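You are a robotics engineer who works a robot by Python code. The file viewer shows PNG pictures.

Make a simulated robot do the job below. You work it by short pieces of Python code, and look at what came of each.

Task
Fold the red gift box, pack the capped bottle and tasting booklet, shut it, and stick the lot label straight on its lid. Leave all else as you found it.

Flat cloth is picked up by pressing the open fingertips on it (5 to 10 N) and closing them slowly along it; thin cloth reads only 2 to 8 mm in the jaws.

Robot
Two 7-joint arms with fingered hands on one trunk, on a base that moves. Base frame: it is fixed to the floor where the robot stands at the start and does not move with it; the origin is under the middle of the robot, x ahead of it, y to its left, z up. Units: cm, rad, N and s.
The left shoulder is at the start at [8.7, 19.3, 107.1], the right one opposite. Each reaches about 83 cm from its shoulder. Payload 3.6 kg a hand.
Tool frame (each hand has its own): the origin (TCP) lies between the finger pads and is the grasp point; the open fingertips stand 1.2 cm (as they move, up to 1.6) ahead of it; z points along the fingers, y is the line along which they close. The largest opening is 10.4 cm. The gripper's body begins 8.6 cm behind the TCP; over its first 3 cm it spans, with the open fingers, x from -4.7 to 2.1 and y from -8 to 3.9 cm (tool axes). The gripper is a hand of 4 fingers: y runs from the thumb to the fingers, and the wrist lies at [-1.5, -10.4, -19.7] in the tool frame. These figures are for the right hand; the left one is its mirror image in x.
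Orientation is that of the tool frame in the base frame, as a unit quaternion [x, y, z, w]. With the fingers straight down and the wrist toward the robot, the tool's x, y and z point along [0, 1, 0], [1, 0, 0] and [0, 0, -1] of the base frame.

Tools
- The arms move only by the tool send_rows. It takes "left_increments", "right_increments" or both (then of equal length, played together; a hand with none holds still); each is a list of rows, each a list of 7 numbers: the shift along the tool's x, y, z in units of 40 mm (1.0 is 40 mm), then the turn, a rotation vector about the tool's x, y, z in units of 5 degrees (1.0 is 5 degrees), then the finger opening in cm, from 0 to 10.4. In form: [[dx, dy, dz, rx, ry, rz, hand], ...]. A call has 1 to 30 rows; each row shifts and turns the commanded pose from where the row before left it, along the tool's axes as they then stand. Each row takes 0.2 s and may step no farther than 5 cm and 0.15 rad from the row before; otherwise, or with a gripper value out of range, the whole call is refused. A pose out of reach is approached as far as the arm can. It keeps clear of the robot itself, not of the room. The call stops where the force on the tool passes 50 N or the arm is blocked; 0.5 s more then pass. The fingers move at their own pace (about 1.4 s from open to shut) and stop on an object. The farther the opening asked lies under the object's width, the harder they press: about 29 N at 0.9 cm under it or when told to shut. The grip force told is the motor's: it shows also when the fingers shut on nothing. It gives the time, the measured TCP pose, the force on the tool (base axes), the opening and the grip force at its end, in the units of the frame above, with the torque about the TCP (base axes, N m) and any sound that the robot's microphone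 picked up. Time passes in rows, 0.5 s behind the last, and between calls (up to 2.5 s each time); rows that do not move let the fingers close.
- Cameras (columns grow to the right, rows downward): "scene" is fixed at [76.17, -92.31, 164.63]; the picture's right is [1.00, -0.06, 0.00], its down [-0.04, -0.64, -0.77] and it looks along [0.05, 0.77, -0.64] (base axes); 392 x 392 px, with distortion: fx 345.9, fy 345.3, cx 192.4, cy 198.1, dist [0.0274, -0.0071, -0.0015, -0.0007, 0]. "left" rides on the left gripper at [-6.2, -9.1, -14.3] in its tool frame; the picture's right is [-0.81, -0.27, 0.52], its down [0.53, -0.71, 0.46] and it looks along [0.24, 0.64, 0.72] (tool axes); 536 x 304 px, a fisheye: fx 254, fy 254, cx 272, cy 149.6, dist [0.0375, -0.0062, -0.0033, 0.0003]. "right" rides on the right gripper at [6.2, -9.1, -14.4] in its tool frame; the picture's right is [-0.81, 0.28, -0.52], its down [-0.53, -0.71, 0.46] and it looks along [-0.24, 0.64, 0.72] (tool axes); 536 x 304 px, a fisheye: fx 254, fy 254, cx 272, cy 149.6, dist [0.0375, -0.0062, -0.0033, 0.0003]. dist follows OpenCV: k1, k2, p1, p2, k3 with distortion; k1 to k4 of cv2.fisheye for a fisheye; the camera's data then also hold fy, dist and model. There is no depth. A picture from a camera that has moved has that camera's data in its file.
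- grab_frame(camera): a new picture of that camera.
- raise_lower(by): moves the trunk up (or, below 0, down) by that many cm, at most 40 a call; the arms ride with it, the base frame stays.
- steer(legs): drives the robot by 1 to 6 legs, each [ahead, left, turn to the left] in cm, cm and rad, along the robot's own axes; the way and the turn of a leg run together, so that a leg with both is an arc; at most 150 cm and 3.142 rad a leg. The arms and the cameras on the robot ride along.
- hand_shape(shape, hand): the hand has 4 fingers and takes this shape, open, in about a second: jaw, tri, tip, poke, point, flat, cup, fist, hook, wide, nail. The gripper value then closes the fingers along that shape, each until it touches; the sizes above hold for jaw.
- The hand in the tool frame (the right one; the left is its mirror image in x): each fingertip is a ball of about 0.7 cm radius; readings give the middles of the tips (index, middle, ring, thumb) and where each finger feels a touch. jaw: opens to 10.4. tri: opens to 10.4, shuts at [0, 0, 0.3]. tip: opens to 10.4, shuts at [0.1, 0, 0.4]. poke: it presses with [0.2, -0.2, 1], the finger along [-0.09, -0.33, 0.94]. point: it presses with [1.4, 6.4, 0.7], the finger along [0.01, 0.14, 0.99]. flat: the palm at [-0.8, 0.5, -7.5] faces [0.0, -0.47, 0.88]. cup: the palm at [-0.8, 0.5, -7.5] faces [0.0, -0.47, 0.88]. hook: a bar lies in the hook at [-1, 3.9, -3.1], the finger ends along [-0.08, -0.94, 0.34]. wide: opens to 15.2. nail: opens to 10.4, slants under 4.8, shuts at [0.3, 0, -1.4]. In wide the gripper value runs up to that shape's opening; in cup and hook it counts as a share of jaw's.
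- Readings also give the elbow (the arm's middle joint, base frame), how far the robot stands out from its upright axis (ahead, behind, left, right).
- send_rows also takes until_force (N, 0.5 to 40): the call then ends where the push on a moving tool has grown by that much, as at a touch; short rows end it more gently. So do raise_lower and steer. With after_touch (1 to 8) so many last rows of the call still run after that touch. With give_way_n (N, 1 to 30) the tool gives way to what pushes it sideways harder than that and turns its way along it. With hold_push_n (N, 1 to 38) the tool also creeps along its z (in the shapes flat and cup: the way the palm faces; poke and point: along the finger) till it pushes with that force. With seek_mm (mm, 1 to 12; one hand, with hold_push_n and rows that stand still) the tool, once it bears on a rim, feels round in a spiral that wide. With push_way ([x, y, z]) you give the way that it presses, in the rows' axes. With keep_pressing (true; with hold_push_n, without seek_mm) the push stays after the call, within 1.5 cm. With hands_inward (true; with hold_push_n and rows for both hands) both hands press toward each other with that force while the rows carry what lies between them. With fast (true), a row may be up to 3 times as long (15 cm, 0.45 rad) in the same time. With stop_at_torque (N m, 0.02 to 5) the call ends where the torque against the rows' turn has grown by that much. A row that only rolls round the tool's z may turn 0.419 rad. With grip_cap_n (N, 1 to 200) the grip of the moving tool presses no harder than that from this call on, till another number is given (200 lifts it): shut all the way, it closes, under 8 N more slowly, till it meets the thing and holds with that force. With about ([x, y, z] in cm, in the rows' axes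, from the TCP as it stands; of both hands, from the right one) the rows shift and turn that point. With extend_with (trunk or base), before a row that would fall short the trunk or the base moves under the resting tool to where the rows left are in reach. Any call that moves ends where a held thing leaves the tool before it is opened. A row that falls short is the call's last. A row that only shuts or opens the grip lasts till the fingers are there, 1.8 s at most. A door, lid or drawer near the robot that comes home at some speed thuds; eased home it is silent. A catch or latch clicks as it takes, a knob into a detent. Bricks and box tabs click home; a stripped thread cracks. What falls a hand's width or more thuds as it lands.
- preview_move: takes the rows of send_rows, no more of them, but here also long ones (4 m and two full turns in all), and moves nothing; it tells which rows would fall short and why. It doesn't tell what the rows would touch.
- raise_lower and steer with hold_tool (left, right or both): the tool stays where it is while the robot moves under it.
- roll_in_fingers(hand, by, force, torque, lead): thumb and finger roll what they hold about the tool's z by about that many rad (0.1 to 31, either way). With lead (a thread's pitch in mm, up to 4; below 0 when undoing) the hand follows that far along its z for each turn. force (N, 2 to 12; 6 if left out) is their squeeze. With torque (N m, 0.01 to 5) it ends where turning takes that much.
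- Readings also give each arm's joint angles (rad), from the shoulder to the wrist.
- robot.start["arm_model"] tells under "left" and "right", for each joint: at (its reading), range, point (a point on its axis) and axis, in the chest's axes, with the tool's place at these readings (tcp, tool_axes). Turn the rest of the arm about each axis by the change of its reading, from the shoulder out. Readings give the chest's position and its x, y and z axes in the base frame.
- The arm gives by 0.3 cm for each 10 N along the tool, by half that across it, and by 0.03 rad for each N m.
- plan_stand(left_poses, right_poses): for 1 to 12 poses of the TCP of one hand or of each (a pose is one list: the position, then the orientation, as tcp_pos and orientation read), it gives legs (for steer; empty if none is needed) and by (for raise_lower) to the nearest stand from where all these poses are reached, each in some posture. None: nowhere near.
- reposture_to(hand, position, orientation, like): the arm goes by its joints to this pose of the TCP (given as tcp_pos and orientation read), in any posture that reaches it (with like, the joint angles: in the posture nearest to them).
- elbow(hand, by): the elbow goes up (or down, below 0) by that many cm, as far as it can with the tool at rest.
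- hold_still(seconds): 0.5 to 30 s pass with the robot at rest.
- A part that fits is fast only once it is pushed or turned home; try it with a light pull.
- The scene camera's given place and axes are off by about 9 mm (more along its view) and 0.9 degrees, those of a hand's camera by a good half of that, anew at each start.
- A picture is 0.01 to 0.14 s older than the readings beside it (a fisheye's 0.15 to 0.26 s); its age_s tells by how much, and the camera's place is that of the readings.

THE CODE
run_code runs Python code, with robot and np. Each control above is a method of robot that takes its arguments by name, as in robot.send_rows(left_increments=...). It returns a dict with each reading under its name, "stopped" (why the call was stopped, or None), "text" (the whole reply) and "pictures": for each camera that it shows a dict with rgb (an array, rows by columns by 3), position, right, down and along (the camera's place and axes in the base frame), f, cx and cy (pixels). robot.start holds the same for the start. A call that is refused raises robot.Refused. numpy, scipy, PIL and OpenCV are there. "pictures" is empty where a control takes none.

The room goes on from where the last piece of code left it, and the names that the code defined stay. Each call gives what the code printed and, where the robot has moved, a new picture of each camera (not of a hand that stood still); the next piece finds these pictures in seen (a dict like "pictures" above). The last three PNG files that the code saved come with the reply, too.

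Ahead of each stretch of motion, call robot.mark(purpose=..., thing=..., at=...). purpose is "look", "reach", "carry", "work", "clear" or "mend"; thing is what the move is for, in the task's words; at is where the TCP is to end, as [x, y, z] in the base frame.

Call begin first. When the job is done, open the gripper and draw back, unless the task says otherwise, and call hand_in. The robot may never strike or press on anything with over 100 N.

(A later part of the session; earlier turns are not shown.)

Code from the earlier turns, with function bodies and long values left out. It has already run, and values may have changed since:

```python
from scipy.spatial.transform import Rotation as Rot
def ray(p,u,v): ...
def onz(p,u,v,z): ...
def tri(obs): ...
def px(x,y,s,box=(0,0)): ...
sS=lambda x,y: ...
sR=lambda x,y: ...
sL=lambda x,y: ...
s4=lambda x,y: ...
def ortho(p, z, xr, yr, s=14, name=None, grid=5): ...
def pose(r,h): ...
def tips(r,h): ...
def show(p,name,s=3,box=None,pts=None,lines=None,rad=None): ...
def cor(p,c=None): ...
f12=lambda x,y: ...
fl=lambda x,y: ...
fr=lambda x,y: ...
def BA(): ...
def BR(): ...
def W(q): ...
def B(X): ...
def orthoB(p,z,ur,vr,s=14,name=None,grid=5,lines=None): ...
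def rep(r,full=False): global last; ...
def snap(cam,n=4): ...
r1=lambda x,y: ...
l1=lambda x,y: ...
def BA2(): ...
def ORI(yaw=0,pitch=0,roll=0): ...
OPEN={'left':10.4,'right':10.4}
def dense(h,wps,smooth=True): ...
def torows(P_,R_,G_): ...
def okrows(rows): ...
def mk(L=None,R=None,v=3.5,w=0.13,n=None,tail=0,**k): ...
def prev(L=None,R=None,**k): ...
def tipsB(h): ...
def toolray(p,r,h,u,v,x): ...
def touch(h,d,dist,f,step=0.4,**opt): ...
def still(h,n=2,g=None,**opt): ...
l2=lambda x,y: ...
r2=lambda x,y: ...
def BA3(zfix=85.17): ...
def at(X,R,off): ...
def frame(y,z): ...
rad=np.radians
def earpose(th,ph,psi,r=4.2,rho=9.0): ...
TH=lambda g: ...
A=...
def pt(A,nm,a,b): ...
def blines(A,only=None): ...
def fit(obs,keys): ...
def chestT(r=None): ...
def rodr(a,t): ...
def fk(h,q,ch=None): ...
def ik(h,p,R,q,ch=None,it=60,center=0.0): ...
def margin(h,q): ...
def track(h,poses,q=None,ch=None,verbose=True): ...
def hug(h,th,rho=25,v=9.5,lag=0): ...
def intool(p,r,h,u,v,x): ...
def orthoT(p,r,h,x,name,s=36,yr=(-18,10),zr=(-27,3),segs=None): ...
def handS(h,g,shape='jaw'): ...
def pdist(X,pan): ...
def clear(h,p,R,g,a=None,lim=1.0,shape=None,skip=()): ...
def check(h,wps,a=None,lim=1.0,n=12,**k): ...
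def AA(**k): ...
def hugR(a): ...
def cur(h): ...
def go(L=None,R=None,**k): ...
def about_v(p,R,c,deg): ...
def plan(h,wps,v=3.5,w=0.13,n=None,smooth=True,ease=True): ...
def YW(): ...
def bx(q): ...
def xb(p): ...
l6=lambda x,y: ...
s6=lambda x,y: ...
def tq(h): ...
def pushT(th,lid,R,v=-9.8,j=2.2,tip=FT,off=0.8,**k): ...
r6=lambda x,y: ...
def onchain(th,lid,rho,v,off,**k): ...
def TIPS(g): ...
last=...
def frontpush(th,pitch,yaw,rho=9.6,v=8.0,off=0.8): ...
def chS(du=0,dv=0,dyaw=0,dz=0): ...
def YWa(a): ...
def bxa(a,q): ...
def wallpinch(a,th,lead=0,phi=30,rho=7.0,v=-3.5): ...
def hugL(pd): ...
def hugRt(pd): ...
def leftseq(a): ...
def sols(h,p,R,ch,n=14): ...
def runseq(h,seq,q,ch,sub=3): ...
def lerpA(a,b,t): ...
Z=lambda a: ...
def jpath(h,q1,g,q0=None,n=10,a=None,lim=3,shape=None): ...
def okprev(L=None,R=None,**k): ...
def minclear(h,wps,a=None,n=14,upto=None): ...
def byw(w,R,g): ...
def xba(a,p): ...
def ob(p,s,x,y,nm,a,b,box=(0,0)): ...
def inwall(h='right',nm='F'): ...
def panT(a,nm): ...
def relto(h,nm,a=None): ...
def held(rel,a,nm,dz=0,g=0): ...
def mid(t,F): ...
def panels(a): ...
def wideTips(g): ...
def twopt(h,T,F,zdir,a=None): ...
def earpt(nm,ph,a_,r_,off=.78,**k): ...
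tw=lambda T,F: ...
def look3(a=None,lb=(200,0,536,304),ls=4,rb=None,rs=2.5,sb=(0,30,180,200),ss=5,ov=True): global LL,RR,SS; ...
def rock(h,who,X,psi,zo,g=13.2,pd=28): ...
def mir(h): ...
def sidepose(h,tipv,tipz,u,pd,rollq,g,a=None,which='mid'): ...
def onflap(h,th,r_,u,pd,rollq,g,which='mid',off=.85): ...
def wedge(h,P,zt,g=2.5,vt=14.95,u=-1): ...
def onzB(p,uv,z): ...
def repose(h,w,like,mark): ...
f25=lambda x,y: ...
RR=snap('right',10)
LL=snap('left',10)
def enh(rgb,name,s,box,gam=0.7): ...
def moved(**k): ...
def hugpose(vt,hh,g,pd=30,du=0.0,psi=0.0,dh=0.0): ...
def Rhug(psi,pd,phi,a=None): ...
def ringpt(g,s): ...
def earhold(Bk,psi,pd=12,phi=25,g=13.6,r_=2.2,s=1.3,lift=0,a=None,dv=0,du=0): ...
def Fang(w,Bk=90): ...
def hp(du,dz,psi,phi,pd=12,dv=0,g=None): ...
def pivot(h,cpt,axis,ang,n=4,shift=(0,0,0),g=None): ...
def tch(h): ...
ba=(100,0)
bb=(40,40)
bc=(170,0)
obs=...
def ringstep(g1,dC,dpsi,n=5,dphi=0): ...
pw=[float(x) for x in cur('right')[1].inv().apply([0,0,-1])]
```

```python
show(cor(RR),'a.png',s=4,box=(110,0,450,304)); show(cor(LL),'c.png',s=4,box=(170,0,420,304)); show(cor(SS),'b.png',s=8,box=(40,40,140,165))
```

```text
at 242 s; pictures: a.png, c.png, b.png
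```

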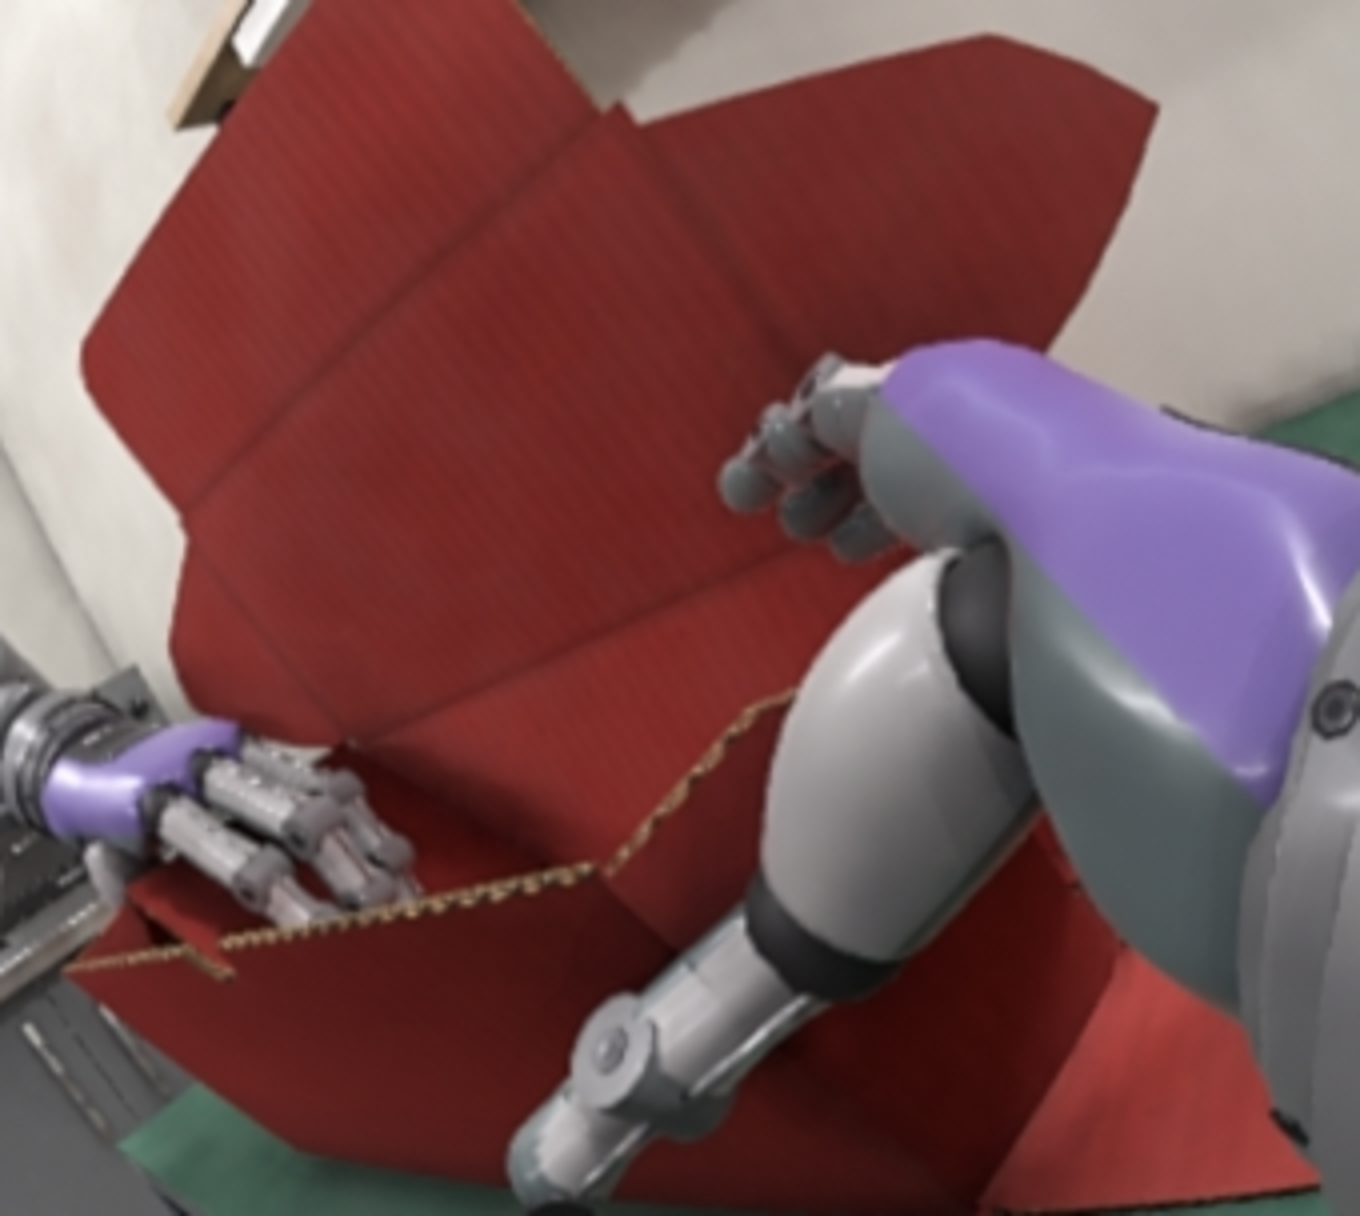

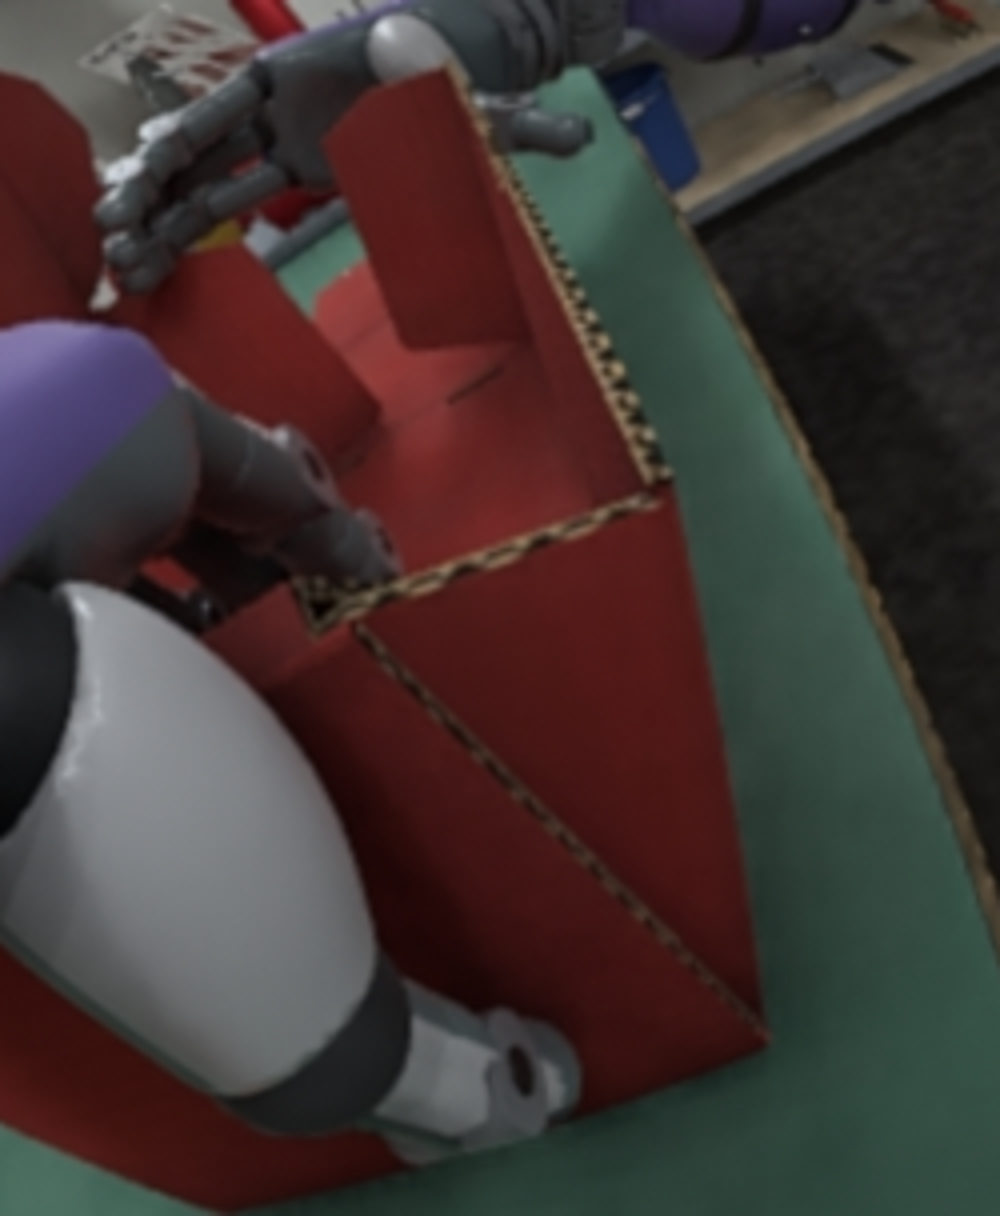

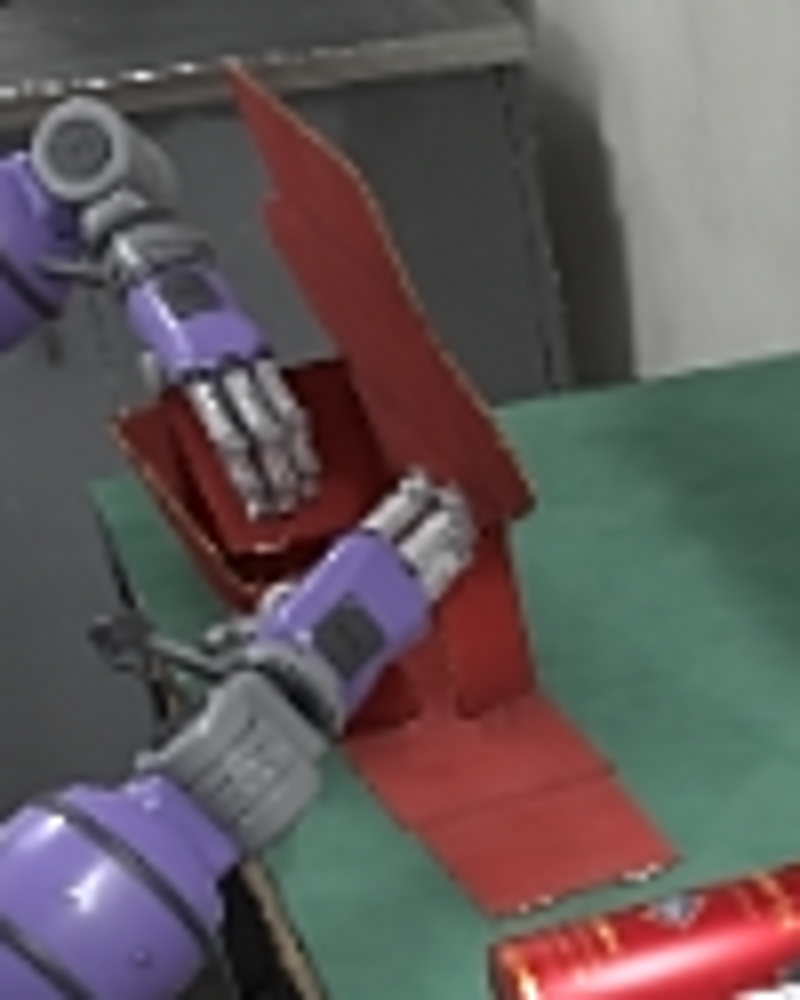

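```python
ba=(110,0);bb=(40,40);bc=(170,0)
obs=[ob(RR,4,597,870,'F',-13.8,11.35,ba),ob(RR,4,63,970,'F',13.8,11.35,ba),ob(RR,4,750,710,'FR',10.9,3.6,ba),ob(RR,4,305,1152,'F',14.2,0,ba),ob(RR,4,985,1212,'base',-14.2,-6.3,ba),
ob(RR,4,620,100,'lid',-13.18,11.9,ba),ob(RR,4,183,520,'lid',13.18,11.9,ba),ob(RR,4,1158,104,'dR',5.15,10.25,ba),ob(RR,4,345,742,'B',13.18,11.35,ba),
ob(LL,4,660,478,'F',13.8,11.35,bc),ob(LL,4,768,1045,'oL',-6.3,0,bc),ob(LL,4,225,1212,'oL',6.3,0,bc),ob(LL,4,355,622,'oL',-6.3,11.45,bc),ob(LL,4,452,62,'F',-13.8,11.35,bc),ob(LL,4,242,243,'BR',9.55,5.9,bc),ob(LL,4,382,410,'BR',.8,5.9,bc),ob(LL,4,297,578,'iL',-5.95,0,bc),
ob(SS,8,490,915,'iR',-5.55,11.05,bb),ob(SS,8,682,857,'iR',5.55,11.05,bb),ob(SS,8,458,712,'BR',.5,5.8,bb),ob(SS,8,215,555,'iL',-5.55,11.05,bb)]
A.update(BR=60)
fit(obs,['du','dv','yaw','F','Bk','FR','BR','oL','iL','sL','lid'])
tch('right'); tch('left')
show(cor(RR),'r9.png',s=2.5,lines=blines(A)); show(cor(LL),'l9.png',s=2.5,lines=blines(A))
```

```text
{'du': -6.37, 'dv': 5.96, 'yaw': 2.96, 'F': 73.19, 'Bk': 90.19, 'FR': 72.97, 'BR': 78.58, 'oL': 90.98, 'iL': 90.35, 'sL': 46.44, 'lid': 11.58} res [-1.1 -1.  -0.5 -1.1 -0.1 -5.9 -2.2 -1.7  4.2  0.   1.3 -1.8 -1.6  0.5  3.8 -1.   4.  -0.5  3.   1.4  1.4  0.5 -0.7  1.2 -0.1  0.3 -1.3 -1.2  0.6
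 -0.3  0.6 -0.4 -0.  -0.3  0.6  0.7  0.6  0.7 -0.6  0.3  2.1  0.2]
right touch [  3.08 -14.68  10.8 ]
right touch [ -8.69 -13.55   8.4 ]
[[2.22, -11.56, 13.67], [3.15, -12.03, 12.22], [3.62, -12.53, 11.24], [-11.09, -11.35, 7.01]]
left touch [-3.52 14.57  3.86]
[[-3.23, 6.54, 6.28], [-1.61, 6.71, 6.24], [-0.02, 7.0, 6.7], [-3.48, 15.15, 3.95]]
at 242 s; pictures: r9.png, l9.png
```

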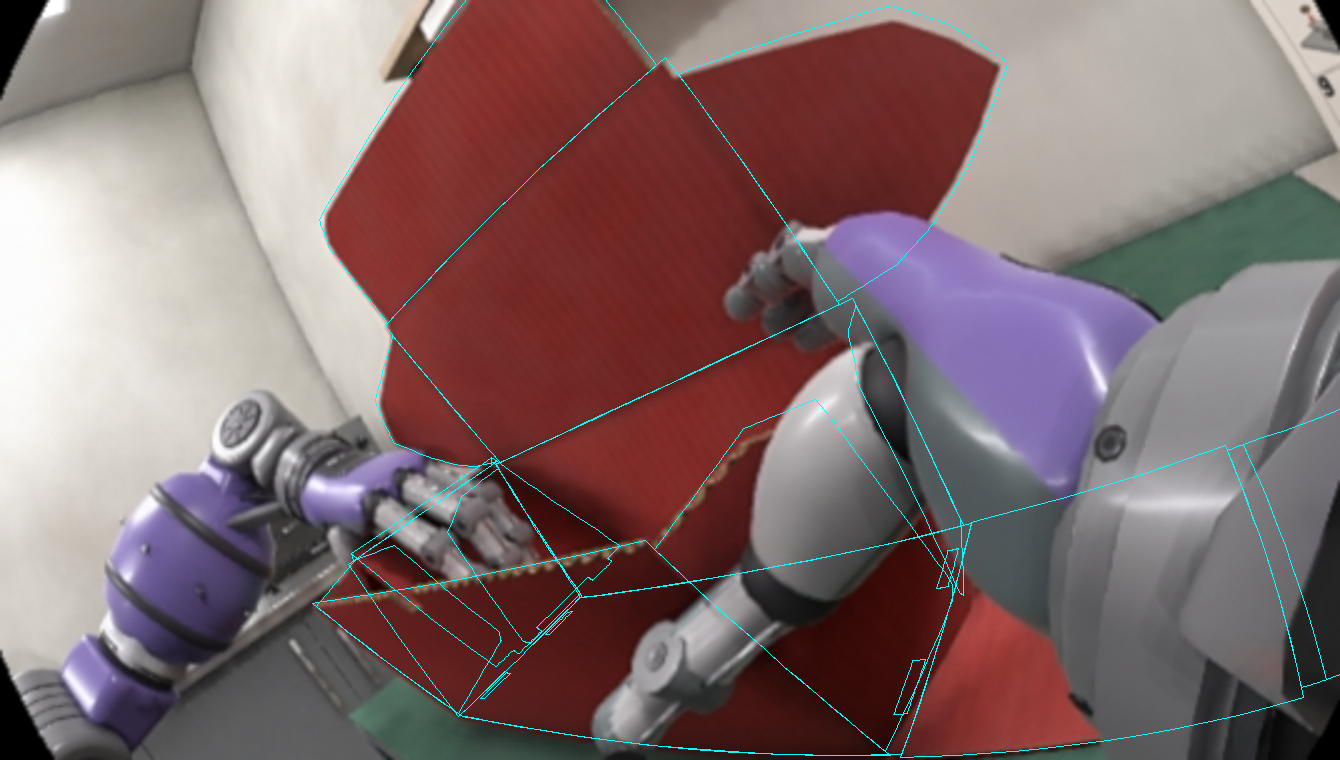

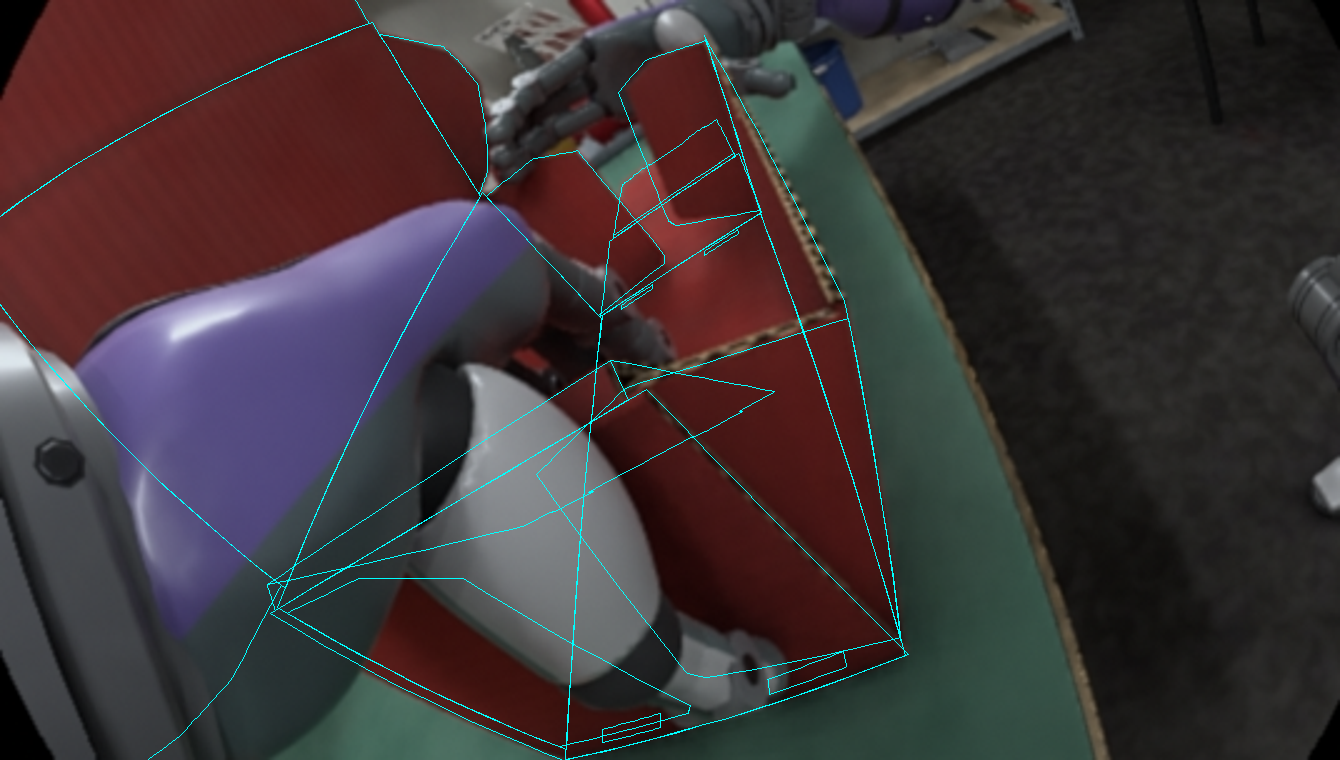

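```python
pw=[float(x) for x in cur('right')[1].inv().apply([0,0,-1])]
r=go(R=ringstep(12.2,(.3,0,0),2),ease=False,smooth=False,tail=3,hold_push_n=10,push_way=pw,keep_pressing=True)
print(last['right_fingertips']); tch('right')
look3(A,lb=None,ls=2.5)
```

```text
t 243.8 stopped: None
left B [-10.08  16.78  90.64] z [ 0.04 -0.27 -0.96] y [ 0.14 -0.95  0.27] F [1.12 1.68 0.3 ] w 7.85 g 0.1 q [1.648, 0.595, -0.531, 1.183, 1.682, -1.564, -1.028]
right B [-8.94 -5.42 95.19] z [ 0.12  0.97 -0.21] y [ 0.91 -0.02  0.42] F [-2.2 -1.4 11.4] w 12.82 g 4.9 q [1.133, 0.508, -0.382, 1.639, 1.747, -0.553, 0.133]
  | left_mean force: [-0.37, 0.57, 0.4]
  | left_touch: [-, [1.2, 4.01, 0.65], -, [-0.08, -4.03, 0.52]]
  | right_mean force: [-2.18, -2.94, 9.97]
  | right_still pressing with: 10
  | right_touch: [-, -, [-2.8, 6.71, -2.48], [-0.17, -5.19, -2.81]]
  | right joints allow a turn about the tool's z of: [0.0, -1.571]
  | stops so far: 1, the hardest at 55 N
[[0.5, 6.73, -0.36], [-0.98, 7.03, -0.36], [-2.24, 7.13, -0.59], [0.09, -6.64, -0.4]]
right touch [  3.63 -14.78  10.7 ]
right touch [ -8.29 -13.64   8.39]
[[2.69, -11.92, 13.35], [3.54, -12.33, 12.17], [4.08, -12.88, 11.15], [-9.26, -11.13, 7.4]]
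at 244 s; pictures: scene, right, left, r9.png, l9.png, s9.png
```

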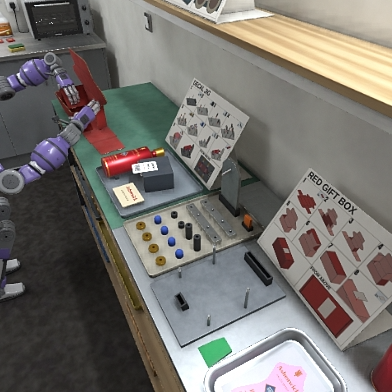

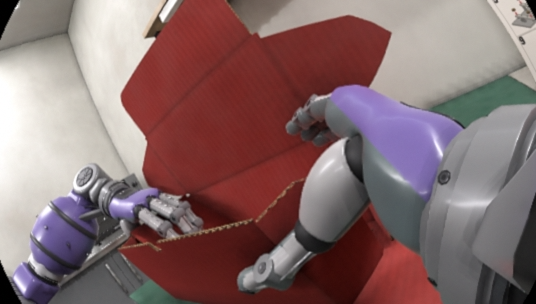

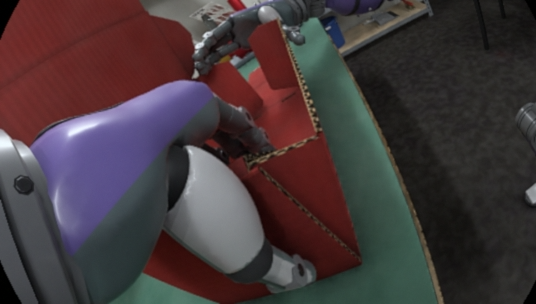

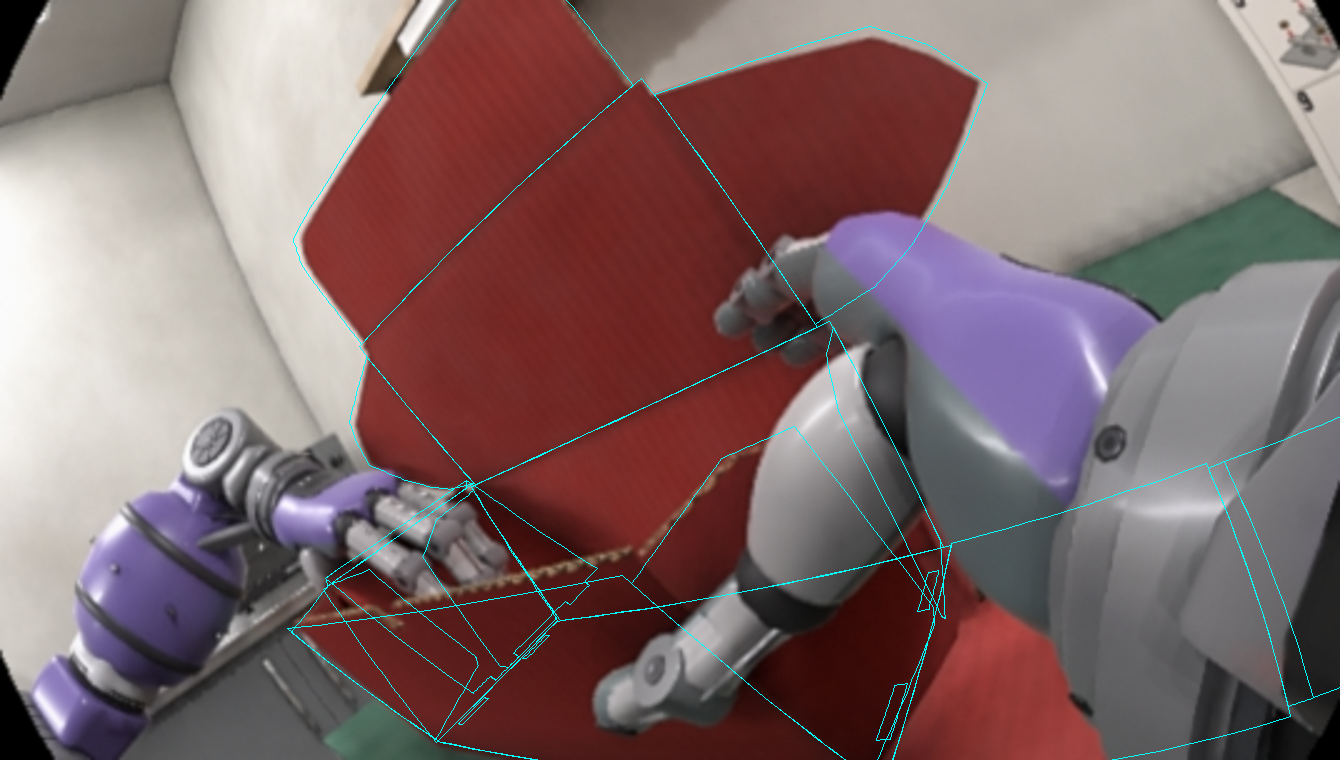

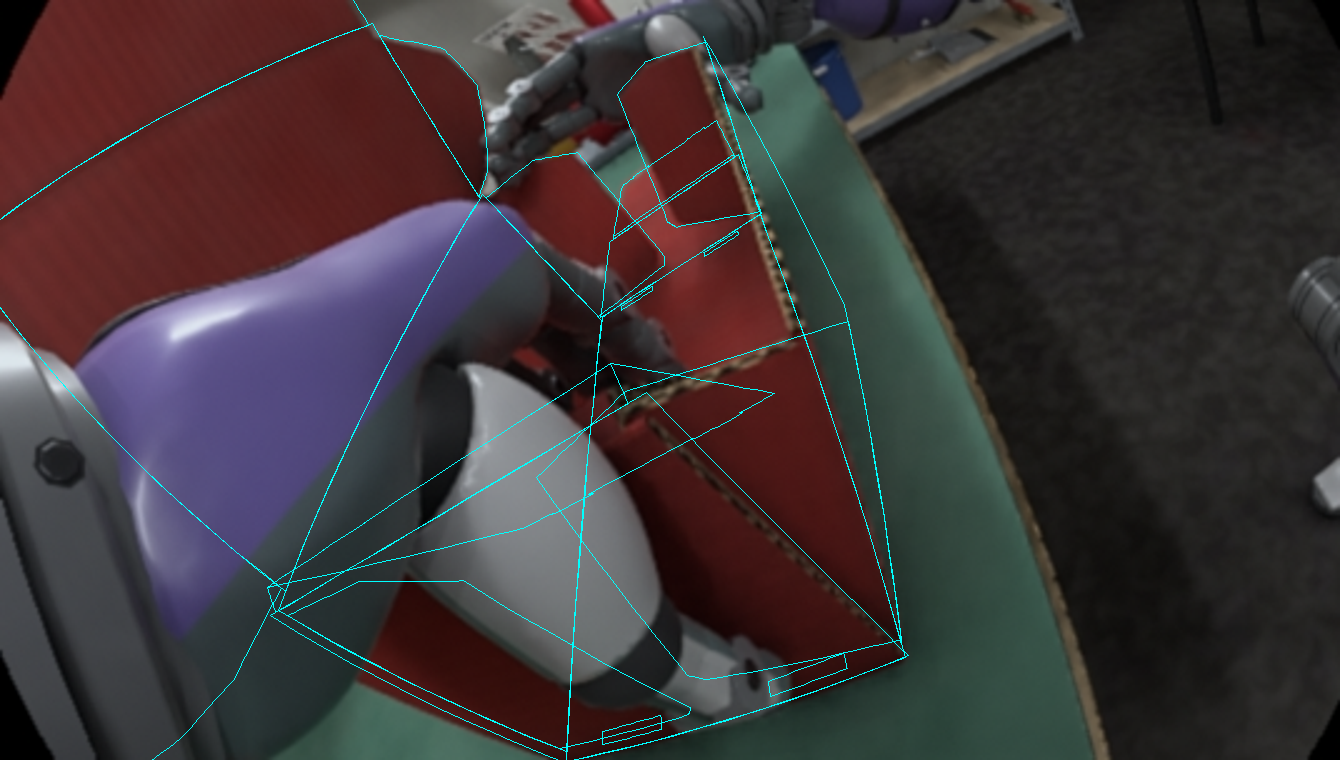

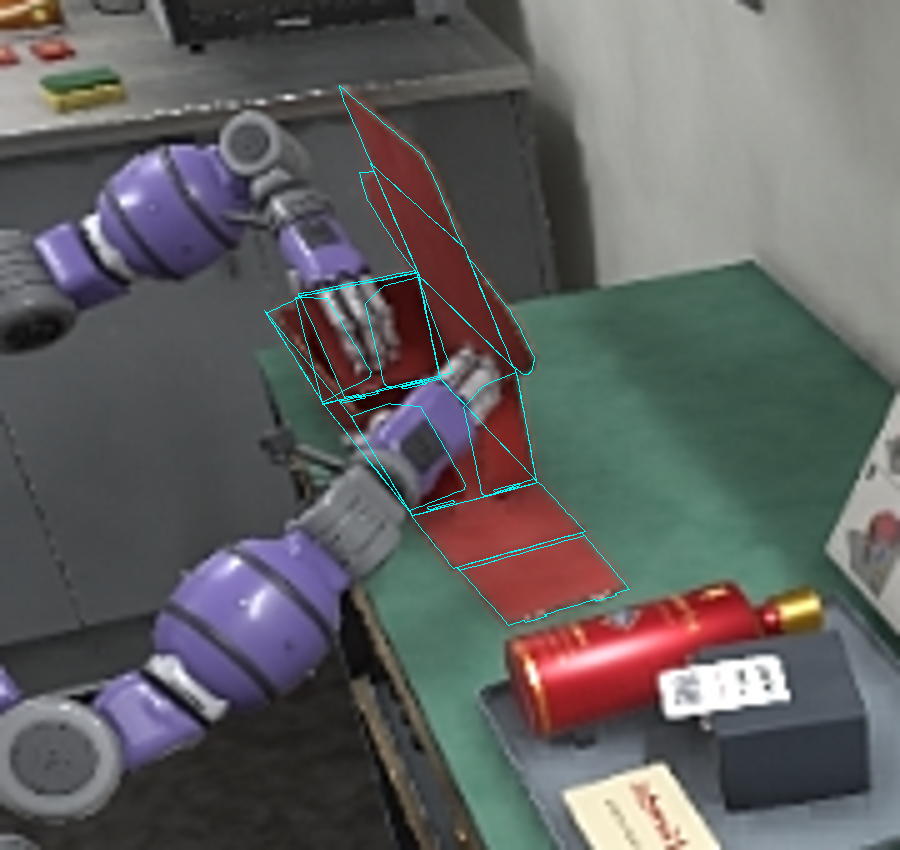

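```python
pw=[float(x) for x in cur('right')[1].inv().apply([0,0,-1])]
r=go(R=ringstep(9.9,(-.2,.15,0),0,n=8),ease=False,smooth=False,tail=3,hold_push_n=10,push_way=pw,keep_pressing=True)
print(last['right_fingertips']); tch('right')
look3(AA(F=85,Bk=89,dv=A['dv']+.15),lb=None,ls=2.5)
```

```text
t 246.5 stopped: None
left B [-10.13  16.67  90.61] z [ 0.04 -0.27 -0.96] y [ 0.14 -0.95  0.28] F [-0.73  0.56  0.1 ] w 7.58 g 0.0 q [1.648, 0.595, -0.531, 1.183, 1.682, -1.562, -1.028]
right B [-8.23 -5.84 95.69] z [ 0.12  0.97 -0.21] y [ 0.91 -0.02  0.42] F [-4.35 -1.5  11.3 ] w 9.45 g 12.4 q [1.155, 0.501, -0.374, 1.606, 1.765, -0.579, 0.112]
  | left_mean force: [-0.54, 0.77, 0.51]
  | left_touch: [-, -, -, [-0.07, -3.9, 0.5]]
  | right_mean force: [-2.01, -3.06, 11.53]
  | right_still pressing with: 10
  | right_touch: [-, -, [-2.61, 6.1, -2.07], [-0.16, -3.97, 0.62]]
  | right joints allow a turn about the tool's z of: [2.793, -1.396]
  | stops so far: 1, the hardest at 55 N
[[0.6, 4.78, 0.57], [-1.04, 5.34, 0.39], [-2.18, 6.01, -0.26], [0.0, -4.54, 0.47]]
right touch [  3.75 -14.76  11.05]
right touch [ -5.94 -10.87   8.67]
[[1.73, -11.3, 12.94], [2.84, -11.94, 11.76], [3.78, -12.91, 11.18], [-6.49, -10.94, 8.51]]
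at 247 s; pictures: scene, right, r9.png, l9.png, s9.png
```

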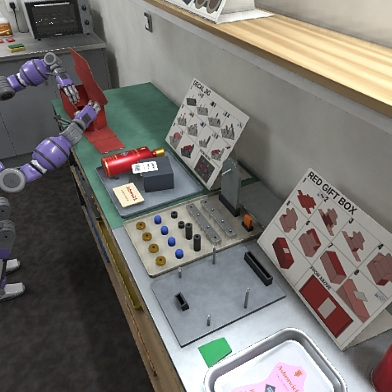

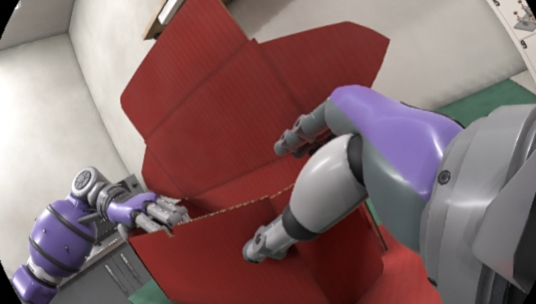

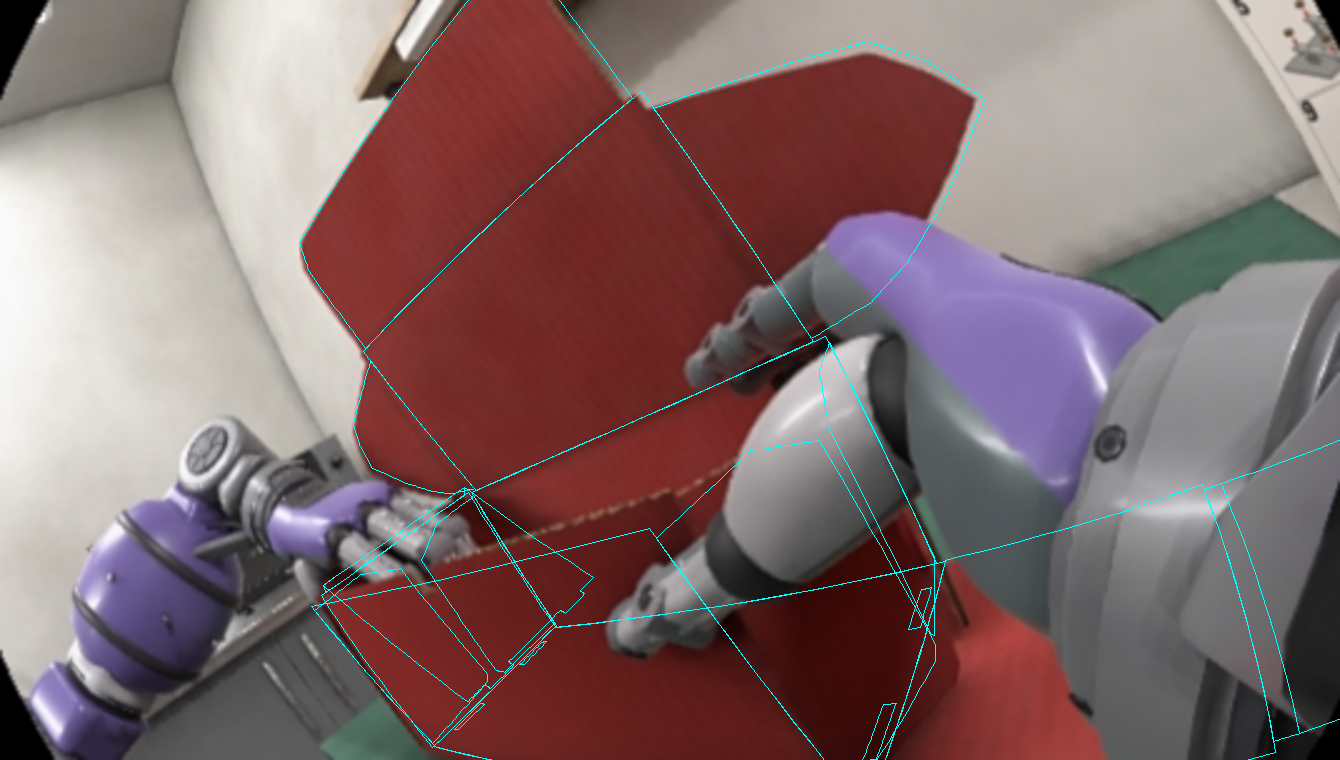

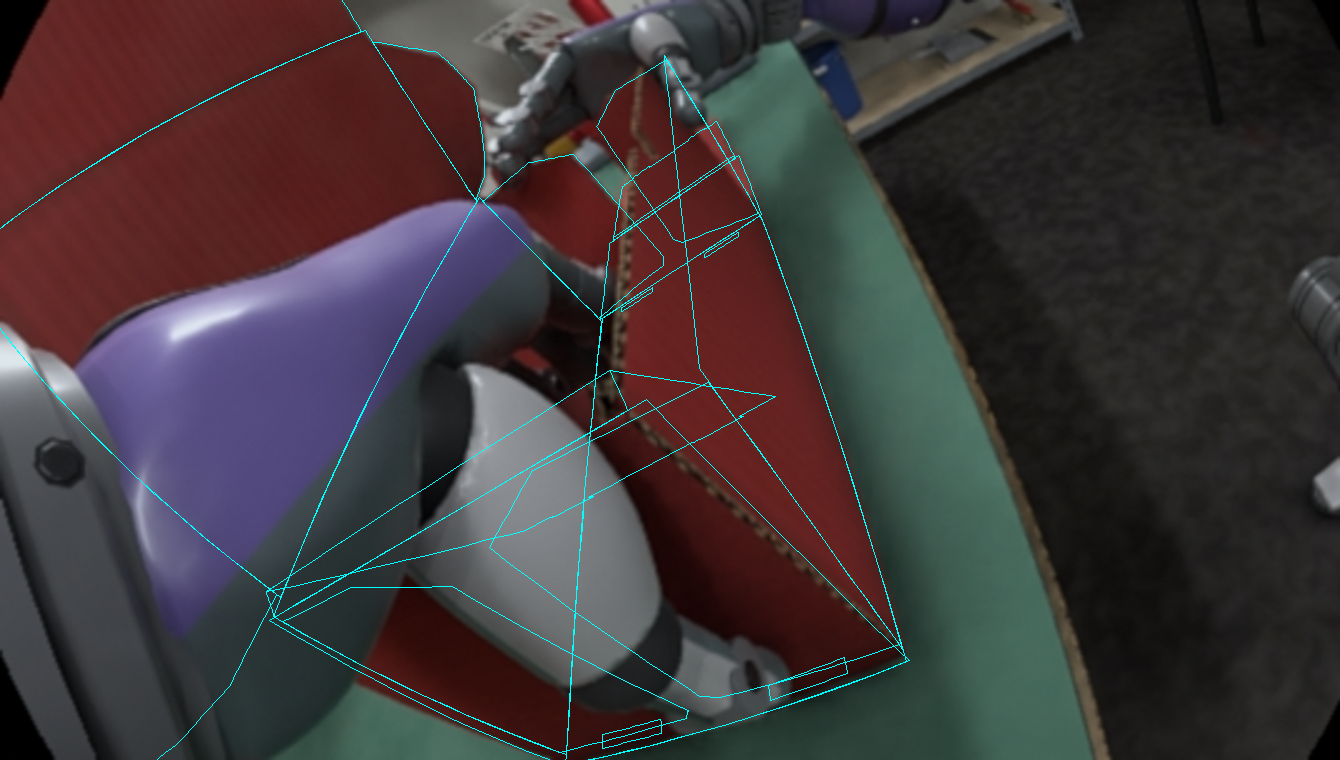

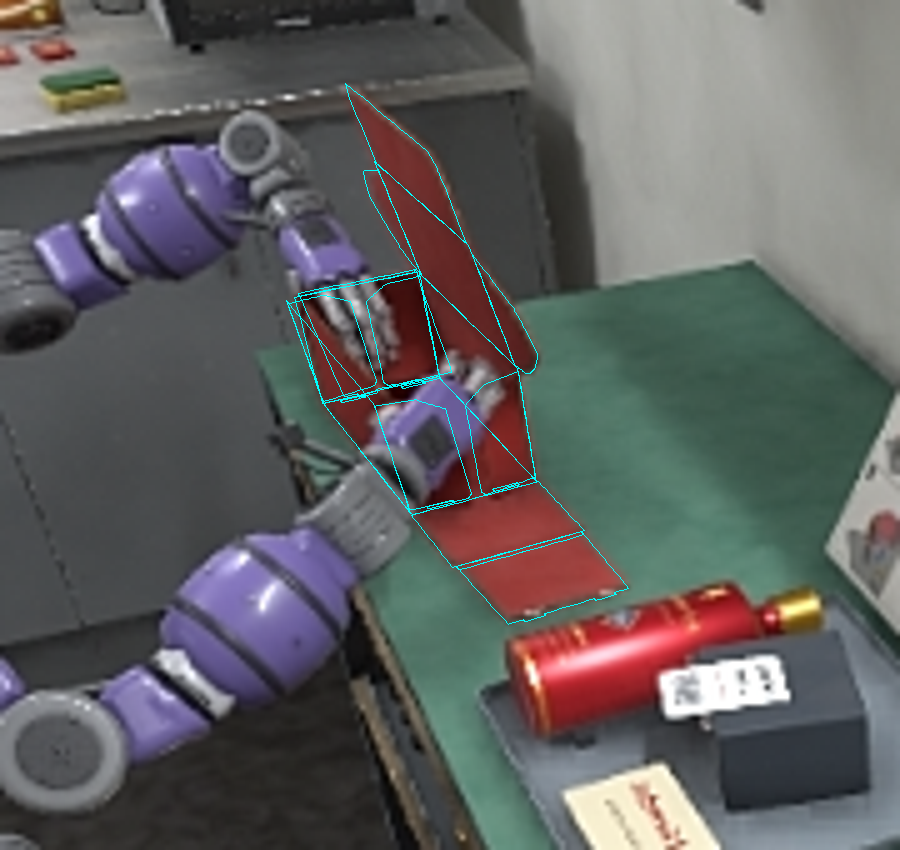

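```python
A.update(F=91.5,Bk=88.7,dv=A['dv']+.15,FL=90,BL=90)
tch('left')
wl=[wedge('left',11,4.2,g=5.6,vt=15.15,u=-2.2),wedge('left',5,4.4,g=3.4,vt=15.15,u=-1.3),wedge('left',1,4.4,g=1.6,vt=15.15,u=-1.0),wedge('left',0,4.4,g=.8,vt=15.1,u=-1.0)]
for w,(s_,i_) in zip(wl,((50,98),(60,103),(70,103),(78,102))): print(xba(A,w[0]).round(2),clear('left',*w,AA(sL=s_,iL=i_),.7))
print(okprev(L=wl))
```

```text
left touch [-3.63 14.32  3.88]
[[-3.31, 6.25, 6.3], [-1.64, 6.4, 6.28], [-0.1, 6.71, 6.72], [-3.67, 15.04, 3.88]]
[-2.2  11.76  5.22] {'FL:thumbtip': 0.6, 'oL:thumbtip': 0.3, 'iL:indextip': 0.4, 'iL:middletip': 0.4, 'iL:ringtip': 0.6}
[-1.3  12.77  4.96] {'FL:thumbtip': 0.6, 'oL:thumbtip': 0.3, 'iL:indextip': 0.2, 'iL:middletip': 0.2, 'iL:ringtip': 0.4}
[-1.   13.64  4.74] {'FL:thumbtip': 0.6, 'dL:flange': 0.6, 'oL:thumbtip': 0.3, 'sL:palm': 0.6, 'iL:indextip': -0.3, 'iL:middletip': -0.3, 'iL:ringtip': -0.2, 'iL:palm': 0.6}
[-1.   13.98  4.69] {'FL:indextip': 0.1, 'FL:middletip': 0.2, 'FL:thumbtip': 0.6, 'BL:middletip': 0.2, 'BL:ringtip': 0.2, 'dL:flange': 0.6, 'oL:thumbtip': 0.3, 'oL:indextip': 0.5, 'oL:middletip': 0.5, 'oL:ringtip': 0.6, 'sL:palm': 0.5, 'sL:ring': 0.5, 'sL:index': 0.7, 'iL:indextip': -0.2, 'iL:middletip': -0.2, 'iL:ringtip': -0.1, 'iL:palm': 0.5, 'iL:ring': 0.5, 'iL:index': 0.7}
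(True, 6, 'every row is in reach')
at 247 s; pictures: scene
```

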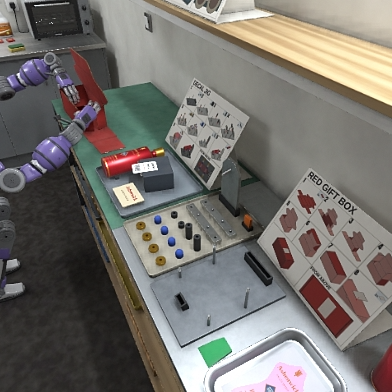

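```python
r=go(L=[(*wl[0],3),(*wl[1],4),(*wl[2],4),(*wl[3],3)],ease=False,tail=3,mark=('work','red gift box (press the left inner wall against the ears)'),grip_cap_n=200)
print(last['left_fingertips']); tch('left'); tch('right')
print([l for l in last['text'].split('\n') if 'sound' in l or 'click' in l])
look3(AA(sL=78,iL=102),lb=None,ls=2.5)
```

```text
t 248.0 stopped: stopped in row 5 (right hand): the held thing left the tool; the commanded pose is now the measured one
left B [-9.2  17.65 90.26] z [ 0.01 -0.19 -0.98] y [ 0.06 -0.98  0.19] F [0.83 0.83 1.3 ] w 3.81 g 0.0 q [1.758, 0.539, -0.593, 1.011, 1.646, -1.672, -1.15]
right B [-8.16 -5.78 94.74] z [ 0.11  0.97 -0.21] y [ 0.92 -0.02  0.39] F [-0.4   0.08 -0.7 ] w 9.75 g 0.1 q [1.152, 0.501, -0.38, 1.597, 1.763, -0.581, 0.134]
  | left_touch: [[-0.49, 2.26, 0.58], -, -, -]
  | right_still pressing with: 10
  | left joints allow a turn about the tool's z of: [0.524, -3.84]
  | stops so far: 1, the hardest at 55 N
  | stopped in row 5 (right hand): the held thing left the tool; the commanded pose is now the measured one
[[-0.49, 2.91, 0.51], [1.07, 3.48, 0.38], [2.86, 3.68, 0.03], [-0.24, -2.22, 0.3]]
left touch [-2.71  9.33  4.96]
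[[-2.7, 8.71, 5.16], [-1.14, 8.18, 5.39], [0.65, 8.06, 5.77], [-2.48, 13.78, 4.36]]
[[2.38, -11.47, 12.1], [3.19, -12.01, 10.69], [3.74, -12.88, 9.3], [-7.61, -11.18, 7.31]]
[]
at 248 s; pictures: scene, right, left, r9.png, l9.png, s9.png
```

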